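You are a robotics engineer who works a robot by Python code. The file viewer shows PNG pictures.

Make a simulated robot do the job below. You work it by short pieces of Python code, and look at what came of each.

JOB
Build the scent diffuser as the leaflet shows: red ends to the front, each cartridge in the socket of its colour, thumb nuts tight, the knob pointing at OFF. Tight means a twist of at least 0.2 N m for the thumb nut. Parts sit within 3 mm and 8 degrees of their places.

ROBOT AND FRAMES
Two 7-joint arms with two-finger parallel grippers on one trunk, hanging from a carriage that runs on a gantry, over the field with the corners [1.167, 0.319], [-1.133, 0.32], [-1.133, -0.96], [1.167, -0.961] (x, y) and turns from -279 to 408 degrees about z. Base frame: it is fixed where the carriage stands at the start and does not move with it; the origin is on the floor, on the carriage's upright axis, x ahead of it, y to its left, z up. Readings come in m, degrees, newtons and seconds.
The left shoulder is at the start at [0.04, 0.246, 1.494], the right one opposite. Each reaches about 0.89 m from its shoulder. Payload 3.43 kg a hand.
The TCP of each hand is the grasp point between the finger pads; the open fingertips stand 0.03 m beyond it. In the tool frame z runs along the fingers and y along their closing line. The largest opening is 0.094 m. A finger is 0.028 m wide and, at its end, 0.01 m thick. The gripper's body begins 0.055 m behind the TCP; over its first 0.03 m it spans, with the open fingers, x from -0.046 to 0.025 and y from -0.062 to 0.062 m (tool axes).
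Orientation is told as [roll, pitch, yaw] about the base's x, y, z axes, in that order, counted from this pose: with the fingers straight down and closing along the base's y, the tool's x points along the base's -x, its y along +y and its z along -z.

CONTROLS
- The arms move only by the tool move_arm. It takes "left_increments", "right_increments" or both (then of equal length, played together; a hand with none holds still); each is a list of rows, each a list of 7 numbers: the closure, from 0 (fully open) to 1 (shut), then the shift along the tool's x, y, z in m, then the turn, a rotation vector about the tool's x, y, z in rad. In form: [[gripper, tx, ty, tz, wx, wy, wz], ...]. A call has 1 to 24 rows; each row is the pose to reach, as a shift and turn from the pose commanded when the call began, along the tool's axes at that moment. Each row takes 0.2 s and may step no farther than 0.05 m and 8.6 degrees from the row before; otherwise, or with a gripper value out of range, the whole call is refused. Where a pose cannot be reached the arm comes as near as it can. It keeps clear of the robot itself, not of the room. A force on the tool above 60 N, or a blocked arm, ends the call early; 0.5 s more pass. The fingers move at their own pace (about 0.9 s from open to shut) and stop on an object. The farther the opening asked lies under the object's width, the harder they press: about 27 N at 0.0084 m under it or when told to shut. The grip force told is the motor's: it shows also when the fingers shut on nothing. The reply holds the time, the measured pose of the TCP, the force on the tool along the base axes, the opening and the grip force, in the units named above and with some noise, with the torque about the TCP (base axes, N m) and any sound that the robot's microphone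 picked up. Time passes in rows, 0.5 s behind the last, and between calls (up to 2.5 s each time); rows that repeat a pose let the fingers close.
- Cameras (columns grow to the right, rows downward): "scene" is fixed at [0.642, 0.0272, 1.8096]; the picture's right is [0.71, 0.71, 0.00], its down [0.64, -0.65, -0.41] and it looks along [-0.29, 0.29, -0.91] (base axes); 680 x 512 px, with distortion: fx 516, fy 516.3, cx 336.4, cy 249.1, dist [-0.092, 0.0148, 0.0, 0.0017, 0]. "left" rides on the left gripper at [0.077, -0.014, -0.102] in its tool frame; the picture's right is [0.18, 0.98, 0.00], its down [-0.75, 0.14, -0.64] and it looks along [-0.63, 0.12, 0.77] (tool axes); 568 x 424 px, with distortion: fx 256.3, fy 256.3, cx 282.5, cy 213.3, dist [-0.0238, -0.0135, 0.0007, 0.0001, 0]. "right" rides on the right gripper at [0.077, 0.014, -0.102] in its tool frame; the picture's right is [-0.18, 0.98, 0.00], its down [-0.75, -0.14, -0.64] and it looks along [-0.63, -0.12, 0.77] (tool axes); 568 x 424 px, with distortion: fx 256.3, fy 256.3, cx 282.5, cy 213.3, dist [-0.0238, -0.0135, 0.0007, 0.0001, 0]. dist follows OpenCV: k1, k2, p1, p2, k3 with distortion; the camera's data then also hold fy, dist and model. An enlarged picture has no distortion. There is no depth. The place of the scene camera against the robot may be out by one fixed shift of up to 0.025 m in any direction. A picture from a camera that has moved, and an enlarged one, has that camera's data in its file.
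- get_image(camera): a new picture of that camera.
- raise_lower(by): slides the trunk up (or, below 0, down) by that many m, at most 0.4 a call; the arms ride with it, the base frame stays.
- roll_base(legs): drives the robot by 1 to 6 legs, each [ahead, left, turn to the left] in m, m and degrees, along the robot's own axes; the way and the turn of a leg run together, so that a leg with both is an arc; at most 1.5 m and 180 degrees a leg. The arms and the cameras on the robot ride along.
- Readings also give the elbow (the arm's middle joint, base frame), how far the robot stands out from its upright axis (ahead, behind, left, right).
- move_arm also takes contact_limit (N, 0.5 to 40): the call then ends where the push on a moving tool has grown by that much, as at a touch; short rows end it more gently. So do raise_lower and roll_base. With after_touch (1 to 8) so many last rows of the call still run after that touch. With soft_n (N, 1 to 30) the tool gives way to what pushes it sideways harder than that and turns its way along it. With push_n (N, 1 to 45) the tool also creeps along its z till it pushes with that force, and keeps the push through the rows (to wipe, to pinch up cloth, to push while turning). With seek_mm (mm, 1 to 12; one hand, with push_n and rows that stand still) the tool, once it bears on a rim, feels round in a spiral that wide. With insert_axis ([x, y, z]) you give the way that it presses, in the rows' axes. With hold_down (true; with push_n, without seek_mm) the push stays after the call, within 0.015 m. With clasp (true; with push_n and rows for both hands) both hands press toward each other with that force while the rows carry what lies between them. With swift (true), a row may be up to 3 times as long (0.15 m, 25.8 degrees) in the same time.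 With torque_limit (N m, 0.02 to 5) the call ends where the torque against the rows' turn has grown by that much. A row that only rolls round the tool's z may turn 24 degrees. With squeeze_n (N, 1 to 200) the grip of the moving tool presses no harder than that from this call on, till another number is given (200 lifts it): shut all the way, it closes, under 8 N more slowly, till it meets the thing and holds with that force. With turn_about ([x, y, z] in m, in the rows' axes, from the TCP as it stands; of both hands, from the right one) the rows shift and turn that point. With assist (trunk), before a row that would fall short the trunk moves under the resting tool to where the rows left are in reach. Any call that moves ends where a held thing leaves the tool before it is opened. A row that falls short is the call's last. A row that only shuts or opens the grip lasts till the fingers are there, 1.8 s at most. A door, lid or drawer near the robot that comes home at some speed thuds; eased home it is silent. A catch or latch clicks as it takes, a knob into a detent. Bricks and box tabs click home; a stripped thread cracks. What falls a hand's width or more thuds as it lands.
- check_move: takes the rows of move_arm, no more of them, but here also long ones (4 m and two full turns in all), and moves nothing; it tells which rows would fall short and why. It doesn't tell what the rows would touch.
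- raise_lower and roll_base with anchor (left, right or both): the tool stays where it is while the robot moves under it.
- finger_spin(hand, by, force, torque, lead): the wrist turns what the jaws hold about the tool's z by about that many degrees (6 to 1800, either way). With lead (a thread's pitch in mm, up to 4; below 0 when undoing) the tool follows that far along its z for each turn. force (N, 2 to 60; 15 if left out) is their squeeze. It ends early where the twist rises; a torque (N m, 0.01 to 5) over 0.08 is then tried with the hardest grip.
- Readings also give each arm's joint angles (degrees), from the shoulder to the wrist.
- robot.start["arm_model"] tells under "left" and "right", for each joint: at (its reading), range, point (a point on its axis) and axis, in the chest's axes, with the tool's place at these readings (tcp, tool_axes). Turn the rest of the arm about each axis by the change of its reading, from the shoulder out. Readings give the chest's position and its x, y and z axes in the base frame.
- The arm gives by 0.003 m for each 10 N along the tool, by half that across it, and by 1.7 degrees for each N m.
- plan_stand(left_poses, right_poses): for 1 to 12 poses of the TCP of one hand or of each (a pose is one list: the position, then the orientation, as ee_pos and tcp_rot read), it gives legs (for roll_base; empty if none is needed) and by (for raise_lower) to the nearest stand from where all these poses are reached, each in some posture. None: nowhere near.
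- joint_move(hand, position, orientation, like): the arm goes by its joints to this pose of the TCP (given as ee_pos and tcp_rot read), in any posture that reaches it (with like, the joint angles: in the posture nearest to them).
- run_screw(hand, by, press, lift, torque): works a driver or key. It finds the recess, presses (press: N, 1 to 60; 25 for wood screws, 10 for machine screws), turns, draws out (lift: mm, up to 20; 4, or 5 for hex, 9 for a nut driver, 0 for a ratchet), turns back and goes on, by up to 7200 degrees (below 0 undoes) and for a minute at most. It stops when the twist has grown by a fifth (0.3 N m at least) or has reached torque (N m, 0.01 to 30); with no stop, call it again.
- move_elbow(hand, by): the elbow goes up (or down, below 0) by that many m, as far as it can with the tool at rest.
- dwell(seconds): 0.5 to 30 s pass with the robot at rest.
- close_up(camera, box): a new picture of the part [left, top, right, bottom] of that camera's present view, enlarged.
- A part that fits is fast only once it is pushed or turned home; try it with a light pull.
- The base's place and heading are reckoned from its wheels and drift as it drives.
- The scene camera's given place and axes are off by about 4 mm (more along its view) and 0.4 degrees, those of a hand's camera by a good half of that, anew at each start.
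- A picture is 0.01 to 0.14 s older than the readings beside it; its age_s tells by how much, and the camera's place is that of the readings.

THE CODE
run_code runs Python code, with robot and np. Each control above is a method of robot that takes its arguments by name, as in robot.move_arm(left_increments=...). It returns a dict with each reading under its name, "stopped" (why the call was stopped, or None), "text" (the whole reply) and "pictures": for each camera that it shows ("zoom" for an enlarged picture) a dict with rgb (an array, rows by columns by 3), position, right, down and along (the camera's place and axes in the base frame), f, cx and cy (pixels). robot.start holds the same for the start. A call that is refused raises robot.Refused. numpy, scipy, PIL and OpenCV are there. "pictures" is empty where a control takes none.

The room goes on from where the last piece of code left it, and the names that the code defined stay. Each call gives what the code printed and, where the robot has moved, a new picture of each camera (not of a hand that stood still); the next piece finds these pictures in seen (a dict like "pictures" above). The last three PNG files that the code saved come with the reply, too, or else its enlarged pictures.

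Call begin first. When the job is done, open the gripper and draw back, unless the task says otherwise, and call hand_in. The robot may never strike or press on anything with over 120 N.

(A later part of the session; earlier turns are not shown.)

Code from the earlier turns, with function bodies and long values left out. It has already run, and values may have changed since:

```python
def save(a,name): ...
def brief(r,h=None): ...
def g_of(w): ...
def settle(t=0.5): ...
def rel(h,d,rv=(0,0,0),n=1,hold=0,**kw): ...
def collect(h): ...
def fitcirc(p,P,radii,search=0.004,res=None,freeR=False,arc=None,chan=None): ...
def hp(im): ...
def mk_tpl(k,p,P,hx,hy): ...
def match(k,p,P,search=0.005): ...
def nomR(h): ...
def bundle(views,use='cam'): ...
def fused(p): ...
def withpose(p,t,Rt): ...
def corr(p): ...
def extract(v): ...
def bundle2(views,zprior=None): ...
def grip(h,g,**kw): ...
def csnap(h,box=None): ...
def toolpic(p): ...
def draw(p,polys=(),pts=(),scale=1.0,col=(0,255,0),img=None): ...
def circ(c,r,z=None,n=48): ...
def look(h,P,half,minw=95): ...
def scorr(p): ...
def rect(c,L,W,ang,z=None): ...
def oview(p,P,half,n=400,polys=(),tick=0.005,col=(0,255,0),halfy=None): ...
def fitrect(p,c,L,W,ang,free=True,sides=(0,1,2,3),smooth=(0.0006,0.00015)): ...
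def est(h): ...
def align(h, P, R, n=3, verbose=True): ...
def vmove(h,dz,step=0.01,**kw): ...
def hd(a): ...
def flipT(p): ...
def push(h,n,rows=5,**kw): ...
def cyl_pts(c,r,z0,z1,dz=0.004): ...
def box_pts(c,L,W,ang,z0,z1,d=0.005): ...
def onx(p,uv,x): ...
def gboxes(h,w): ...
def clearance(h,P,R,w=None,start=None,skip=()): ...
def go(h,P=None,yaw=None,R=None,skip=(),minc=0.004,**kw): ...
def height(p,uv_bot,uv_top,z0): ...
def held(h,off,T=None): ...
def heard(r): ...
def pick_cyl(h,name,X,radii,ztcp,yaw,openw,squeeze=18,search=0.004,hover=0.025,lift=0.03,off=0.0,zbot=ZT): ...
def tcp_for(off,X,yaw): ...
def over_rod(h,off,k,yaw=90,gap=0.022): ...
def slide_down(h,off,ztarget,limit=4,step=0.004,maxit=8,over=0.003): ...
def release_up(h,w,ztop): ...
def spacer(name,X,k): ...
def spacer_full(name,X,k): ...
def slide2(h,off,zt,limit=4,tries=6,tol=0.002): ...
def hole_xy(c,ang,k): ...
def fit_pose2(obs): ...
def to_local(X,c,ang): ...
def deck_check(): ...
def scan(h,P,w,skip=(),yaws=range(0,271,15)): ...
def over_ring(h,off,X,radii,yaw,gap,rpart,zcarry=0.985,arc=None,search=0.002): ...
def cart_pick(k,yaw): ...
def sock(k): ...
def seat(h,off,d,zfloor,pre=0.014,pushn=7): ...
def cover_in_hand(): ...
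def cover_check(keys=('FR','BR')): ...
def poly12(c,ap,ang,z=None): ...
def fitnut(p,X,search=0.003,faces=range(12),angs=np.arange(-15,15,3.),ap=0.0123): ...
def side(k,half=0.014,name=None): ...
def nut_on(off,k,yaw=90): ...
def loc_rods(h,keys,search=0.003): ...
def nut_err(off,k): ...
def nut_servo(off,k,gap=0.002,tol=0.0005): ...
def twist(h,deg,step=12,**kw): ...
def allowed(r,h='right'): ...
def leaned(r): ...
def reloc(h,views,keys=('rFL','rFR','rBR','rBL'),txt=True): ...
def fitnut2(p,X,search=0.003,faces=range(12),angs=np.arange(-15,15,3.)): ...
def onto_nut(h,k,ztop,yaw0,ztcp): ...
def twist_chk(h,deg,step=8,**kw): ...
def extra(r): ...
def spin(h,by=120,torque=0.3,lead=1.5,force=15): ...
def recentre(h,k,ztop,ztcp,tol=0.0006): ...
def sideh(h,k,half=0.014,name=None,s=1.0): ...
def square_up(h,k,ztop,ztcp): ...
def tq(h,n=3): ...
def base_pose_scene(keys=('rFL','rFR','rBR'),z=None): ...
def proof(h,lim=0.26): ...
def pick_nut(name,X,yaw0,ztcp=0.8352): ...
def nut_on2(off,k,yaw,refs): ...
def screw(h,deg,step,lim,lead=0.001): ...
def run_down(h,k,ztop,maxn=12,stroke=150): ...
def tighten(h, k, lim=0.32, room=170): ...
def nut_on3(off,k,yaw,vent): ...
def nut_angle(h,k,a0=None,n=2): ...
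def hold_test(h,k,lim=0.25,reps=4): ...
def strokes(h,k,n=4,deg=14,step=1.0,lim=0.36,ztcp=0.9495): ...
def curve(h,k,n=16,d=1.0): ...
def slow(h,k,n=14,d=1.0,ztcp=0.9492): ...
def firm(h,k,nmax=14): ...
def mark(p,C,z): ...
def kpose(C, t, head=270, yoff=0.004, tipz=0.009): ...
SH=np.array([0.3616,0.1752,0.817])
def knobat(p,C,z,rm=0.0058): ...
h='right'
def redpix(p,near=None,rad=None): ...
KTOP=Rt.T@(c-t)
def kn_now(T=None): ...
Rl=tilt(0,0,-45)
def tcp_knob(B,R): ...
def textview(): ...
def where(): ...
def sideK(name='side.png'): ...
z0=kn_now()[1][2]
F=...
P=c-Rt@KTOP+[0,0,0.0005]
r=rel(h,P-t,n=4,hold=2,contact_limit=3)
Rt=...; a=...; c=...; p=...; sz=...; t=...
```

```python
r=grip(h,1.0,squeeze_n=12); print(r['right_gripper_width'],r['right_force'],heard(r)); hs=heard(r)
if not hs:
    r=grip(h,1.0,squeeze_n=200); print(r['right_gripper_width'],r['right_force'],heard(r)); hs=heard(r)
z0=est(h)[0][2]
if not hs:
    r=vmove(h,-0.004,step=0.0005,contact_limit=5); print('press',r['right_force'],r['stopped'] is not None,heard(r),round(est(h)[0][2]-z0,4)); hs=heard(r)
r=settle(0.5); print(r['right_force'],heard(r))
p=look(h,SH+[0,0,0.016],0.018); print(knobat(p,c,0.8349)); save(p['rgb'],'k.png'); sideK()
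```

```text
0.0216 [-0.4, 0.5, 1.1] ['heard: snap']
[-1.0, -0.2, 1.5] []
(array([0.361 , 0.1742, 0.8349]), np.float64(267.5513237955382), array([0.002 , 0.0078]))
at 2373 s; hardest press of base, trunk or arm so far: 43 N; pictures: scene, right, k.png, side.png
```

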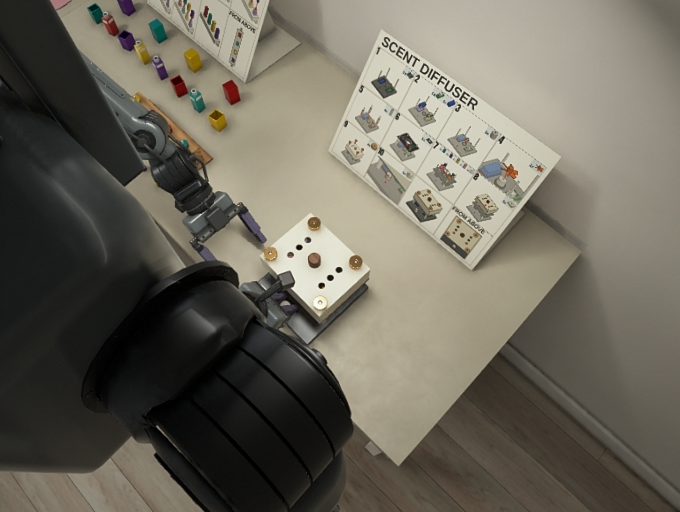

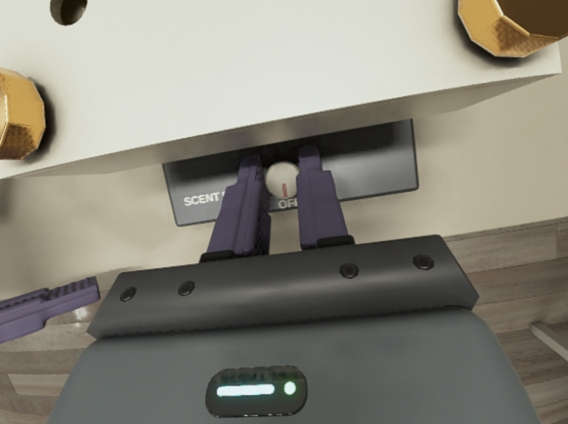

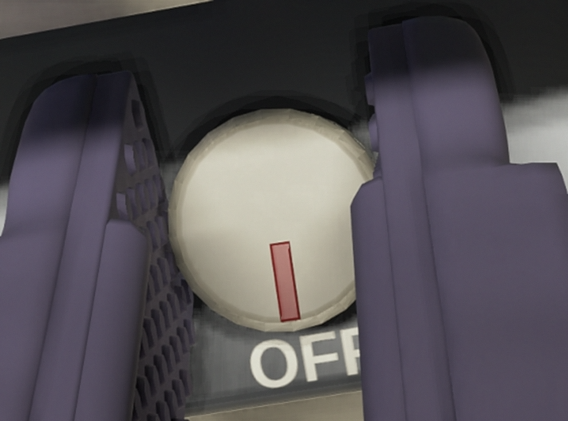

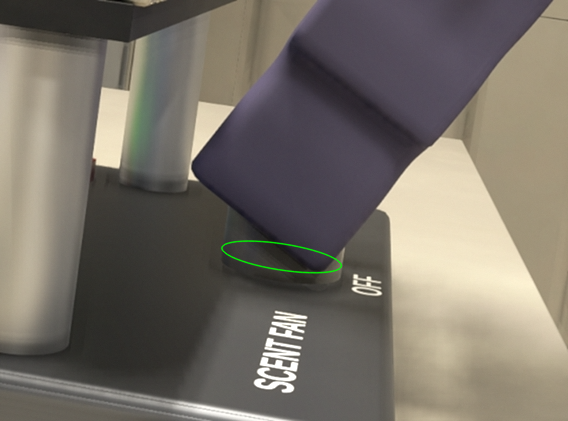

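```python
r=grip(h,g_of(0.04)); print(r['right_gripper_width'],r['right_force'],heard(r))
r=rel(h,[0,-0.012,0.018],n=5,hold=1,contact_limit=3); brief(r,h)
r=rel(h,[0,-0.004,0.012],n=3,hold=1,contact_limit=3); brief(r,h); print(heard(settle()))
p=look(h,SH+[0,-0.004,0.012],0.024); c,a,sz=knobat(p,c,0.8349); print(c,a,sz); save(p['rgb'],'k.png')
q=look('left',SH+[0,0,0.010],0.02); save(q['rgb'][::-1,::-1].copy(),'side.png')
```

```text
0.0403 [-1.0, 0.2, -0.2] []
right p [0.3618, 0.1544, 0.8716] rot [0.1, 30.3, -91.5] F [-0.3, -0.5, 0.6] T [0.02, 0.01, 0.0] w 0.0403 gf 0.1 q [-11.2, 14.6, -78.7, 98.6, 75.1, -50.1, -169.4]
  TXT: right joints allow a turn about the tool's z of: [190.0, -10.0] | hardest press of base, trunk or arm so far: 43 N | stops so far: 1
right p [0.3611, 0.1491, 0.8839] rot [0.1, 30.3, -91.5] F [-0.3, 0.5, -0.4] T [-0.02, 0.01, 0.01] w 0.0403 gf 0.0 q [-11.0, 14.4, -80.3, 100.5, 79.1, -50.5, -172.6]
  TXT: right joints allow a turn about the tool's z of: [210.0, 0.0] | hardest press of base, trunk or arm so far: 43 N | stops so far: 1
[]
[0.3609 0.174  0.8349] 268.36249709341575 [0.002  0.0082]
at 2377 s; hardest press of base, trunk or arm so far: 43 N; pictures: scene, right, k.png, side.png
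```

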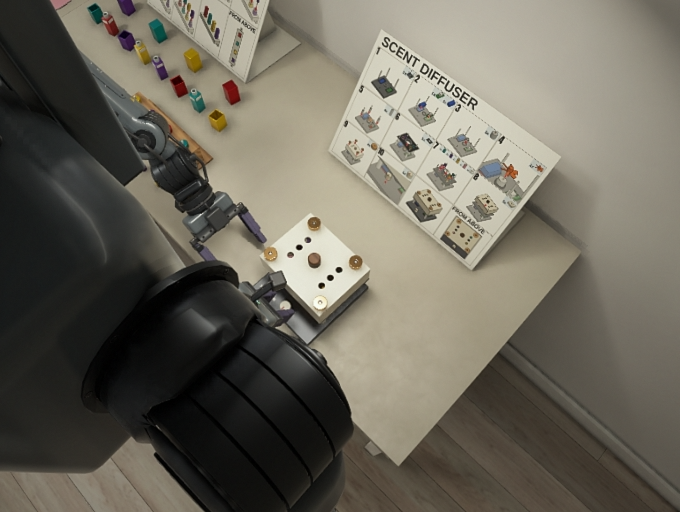

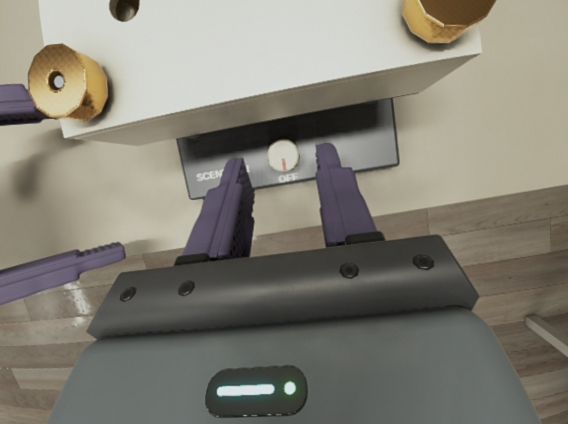

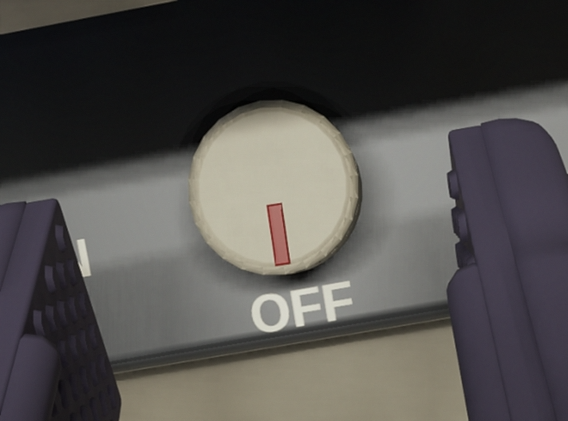

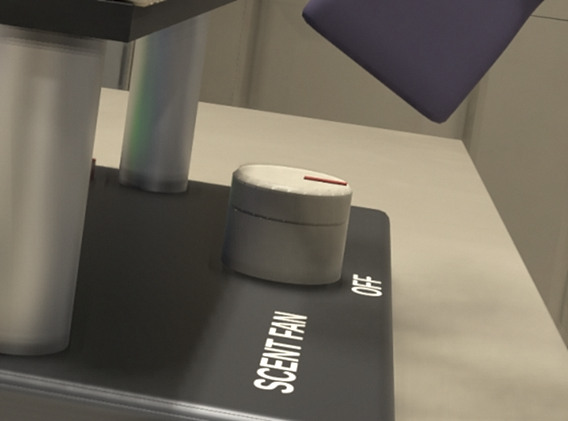

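```python
r=go(h,[0.55,0.15,0.90],quiet=True,step=0.02); print(heard(r),leaned(r))
r=go(h,[0.60,0.17,1.0],g=0.0,quiet=True,step=0.02); print(heard(r),leaned(r))
r=go('left',[0.19,0.26,0.865],R=Rl,quiet=True,step=0.015); settle()
q=look('left',[0.30,0.26,0.855],0.075); save(q['rgb'][::-1,::-1].copy(),'side.png')
a=robot.close_up(camera='scene',box=[240,200,390,350])['pictures']['zoom']['rgb']; save(a,'top.png')
a=robot.close_up(camera='scene',box=[400,175,510,275])['pictures']['zoom']['rgb']; save(a,'leaf.png')
```

```text
[] []
[] []
at 2383 s; hardest press of base, trunk or arm so far: 43 N; pictures: scene, right, left, side.png, top.png, leaf.png
```

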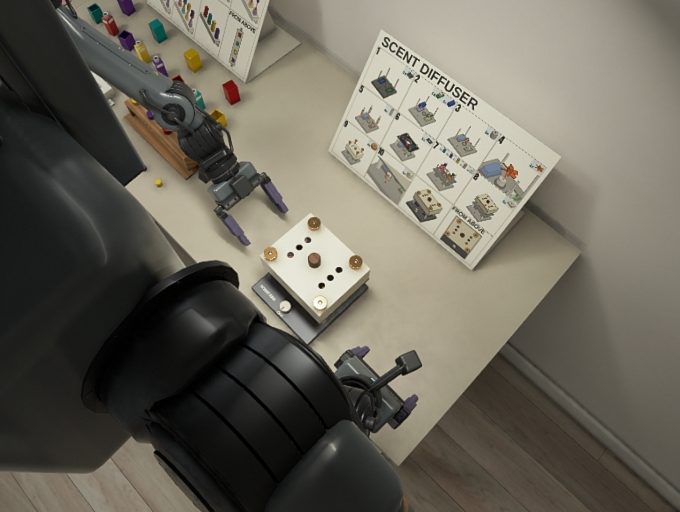

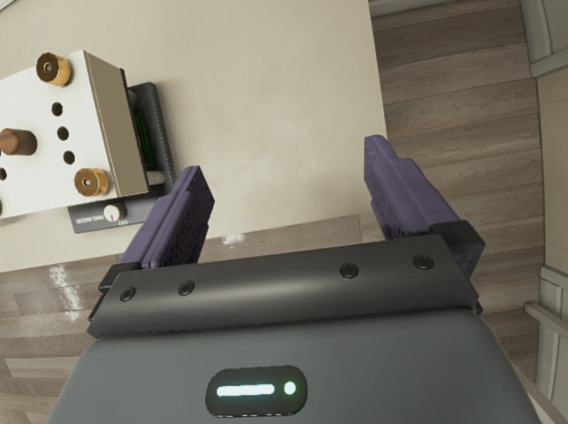

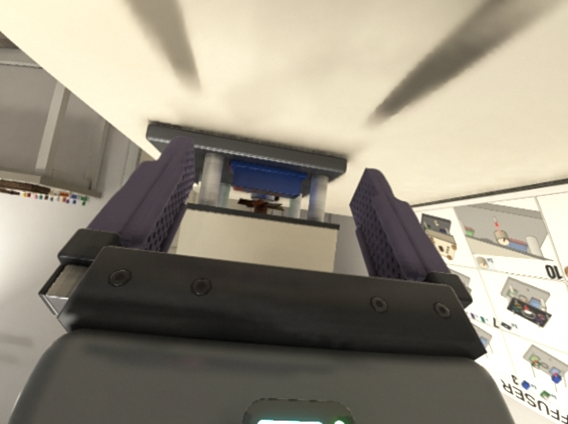

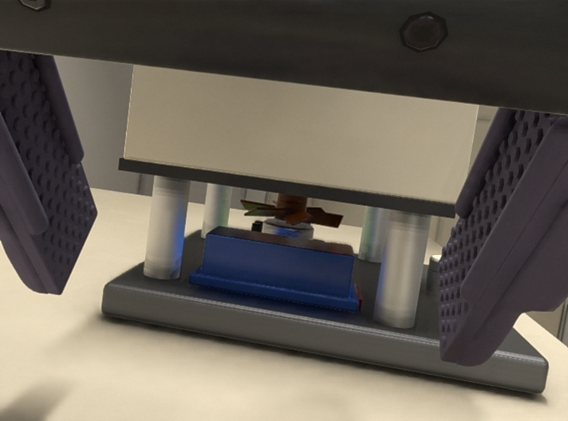

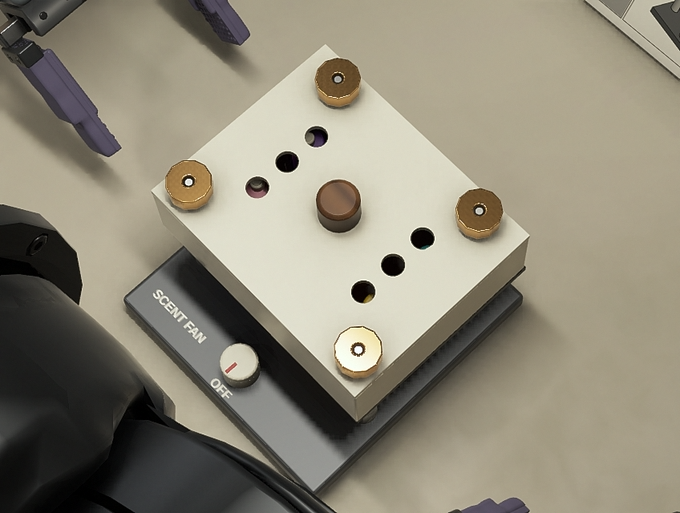

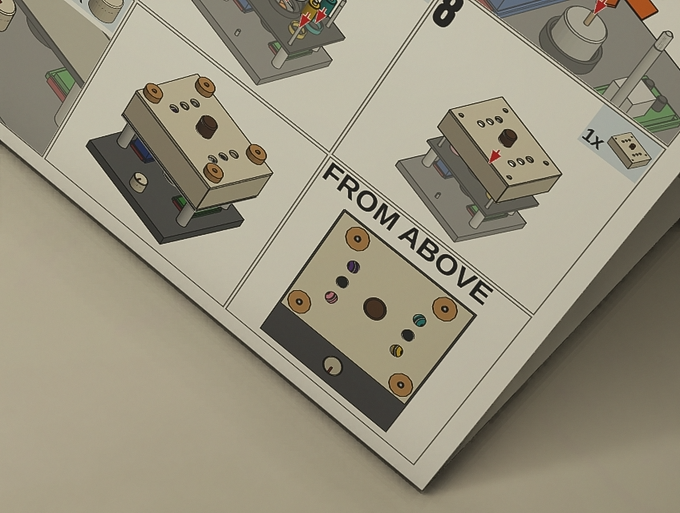

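```python
r=go('left',[0.17,0.26,0.96],R=Rl,quiet=True,step=0.015); print(heard(r),leaned(r))
r=go('left',[0.12,0.27,1.03],yaw=0,quiet=True,step=0.015,astep=5); print(heard(r),leaned(r))
r=settle(2.0); brief(r)
a=robot.close_up(camera='scene',box=[240,200,390,350])['pictures']['zoom']['rgb']; save(a,'top.png')
```

```text
[] []
[] []
left p [0.1206, 0.2699, 1.0313] rot [0.1, -0.2, 0.0] F [0.3, 1.1, -0.3] T [-0.03, 0.01, -0.01] w 0.0941 gf 0.0 q [76.5, 47.5, -106.6, 124.1, -72.2, -22.2, 71.8]
right p [0.6009, 0.1687, 0.9997] rot [0.1, 30.3, -91.6] F [0.5, -0.5, -0.5] T [0.01, 0.0, 0.0] w 0.0938 gf 0.0 q [-15.1, 68.0, -74.0, 139.7, 59.9, -54.0, -146.4]
  TXT: hardest press of base, trunk or arm so far: 43 N | stops so far: 1
at 2389 s; hardest press of base, trunk or arm so far: 43 N; pictures: scene, left, top.png
```

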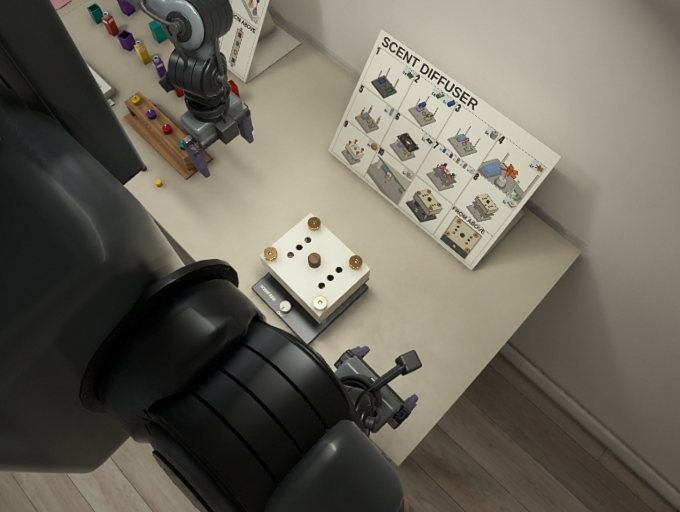

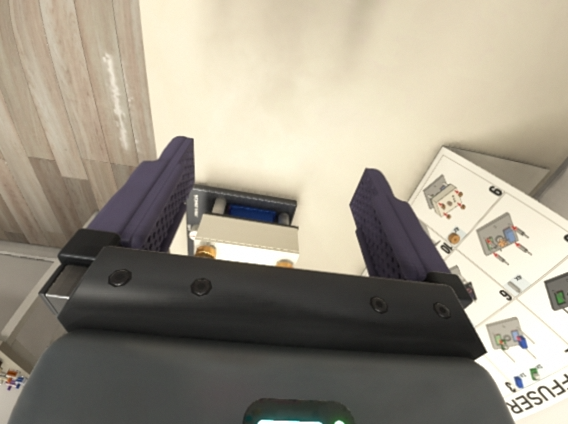

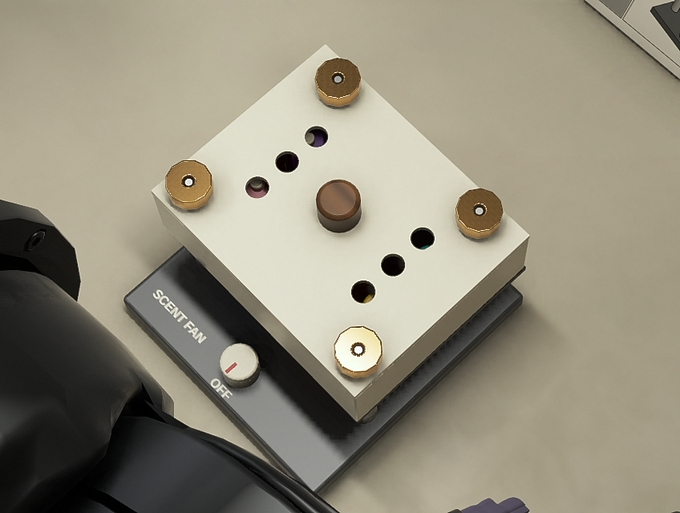

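Request:
hand_in()

```text
Handed in.
```

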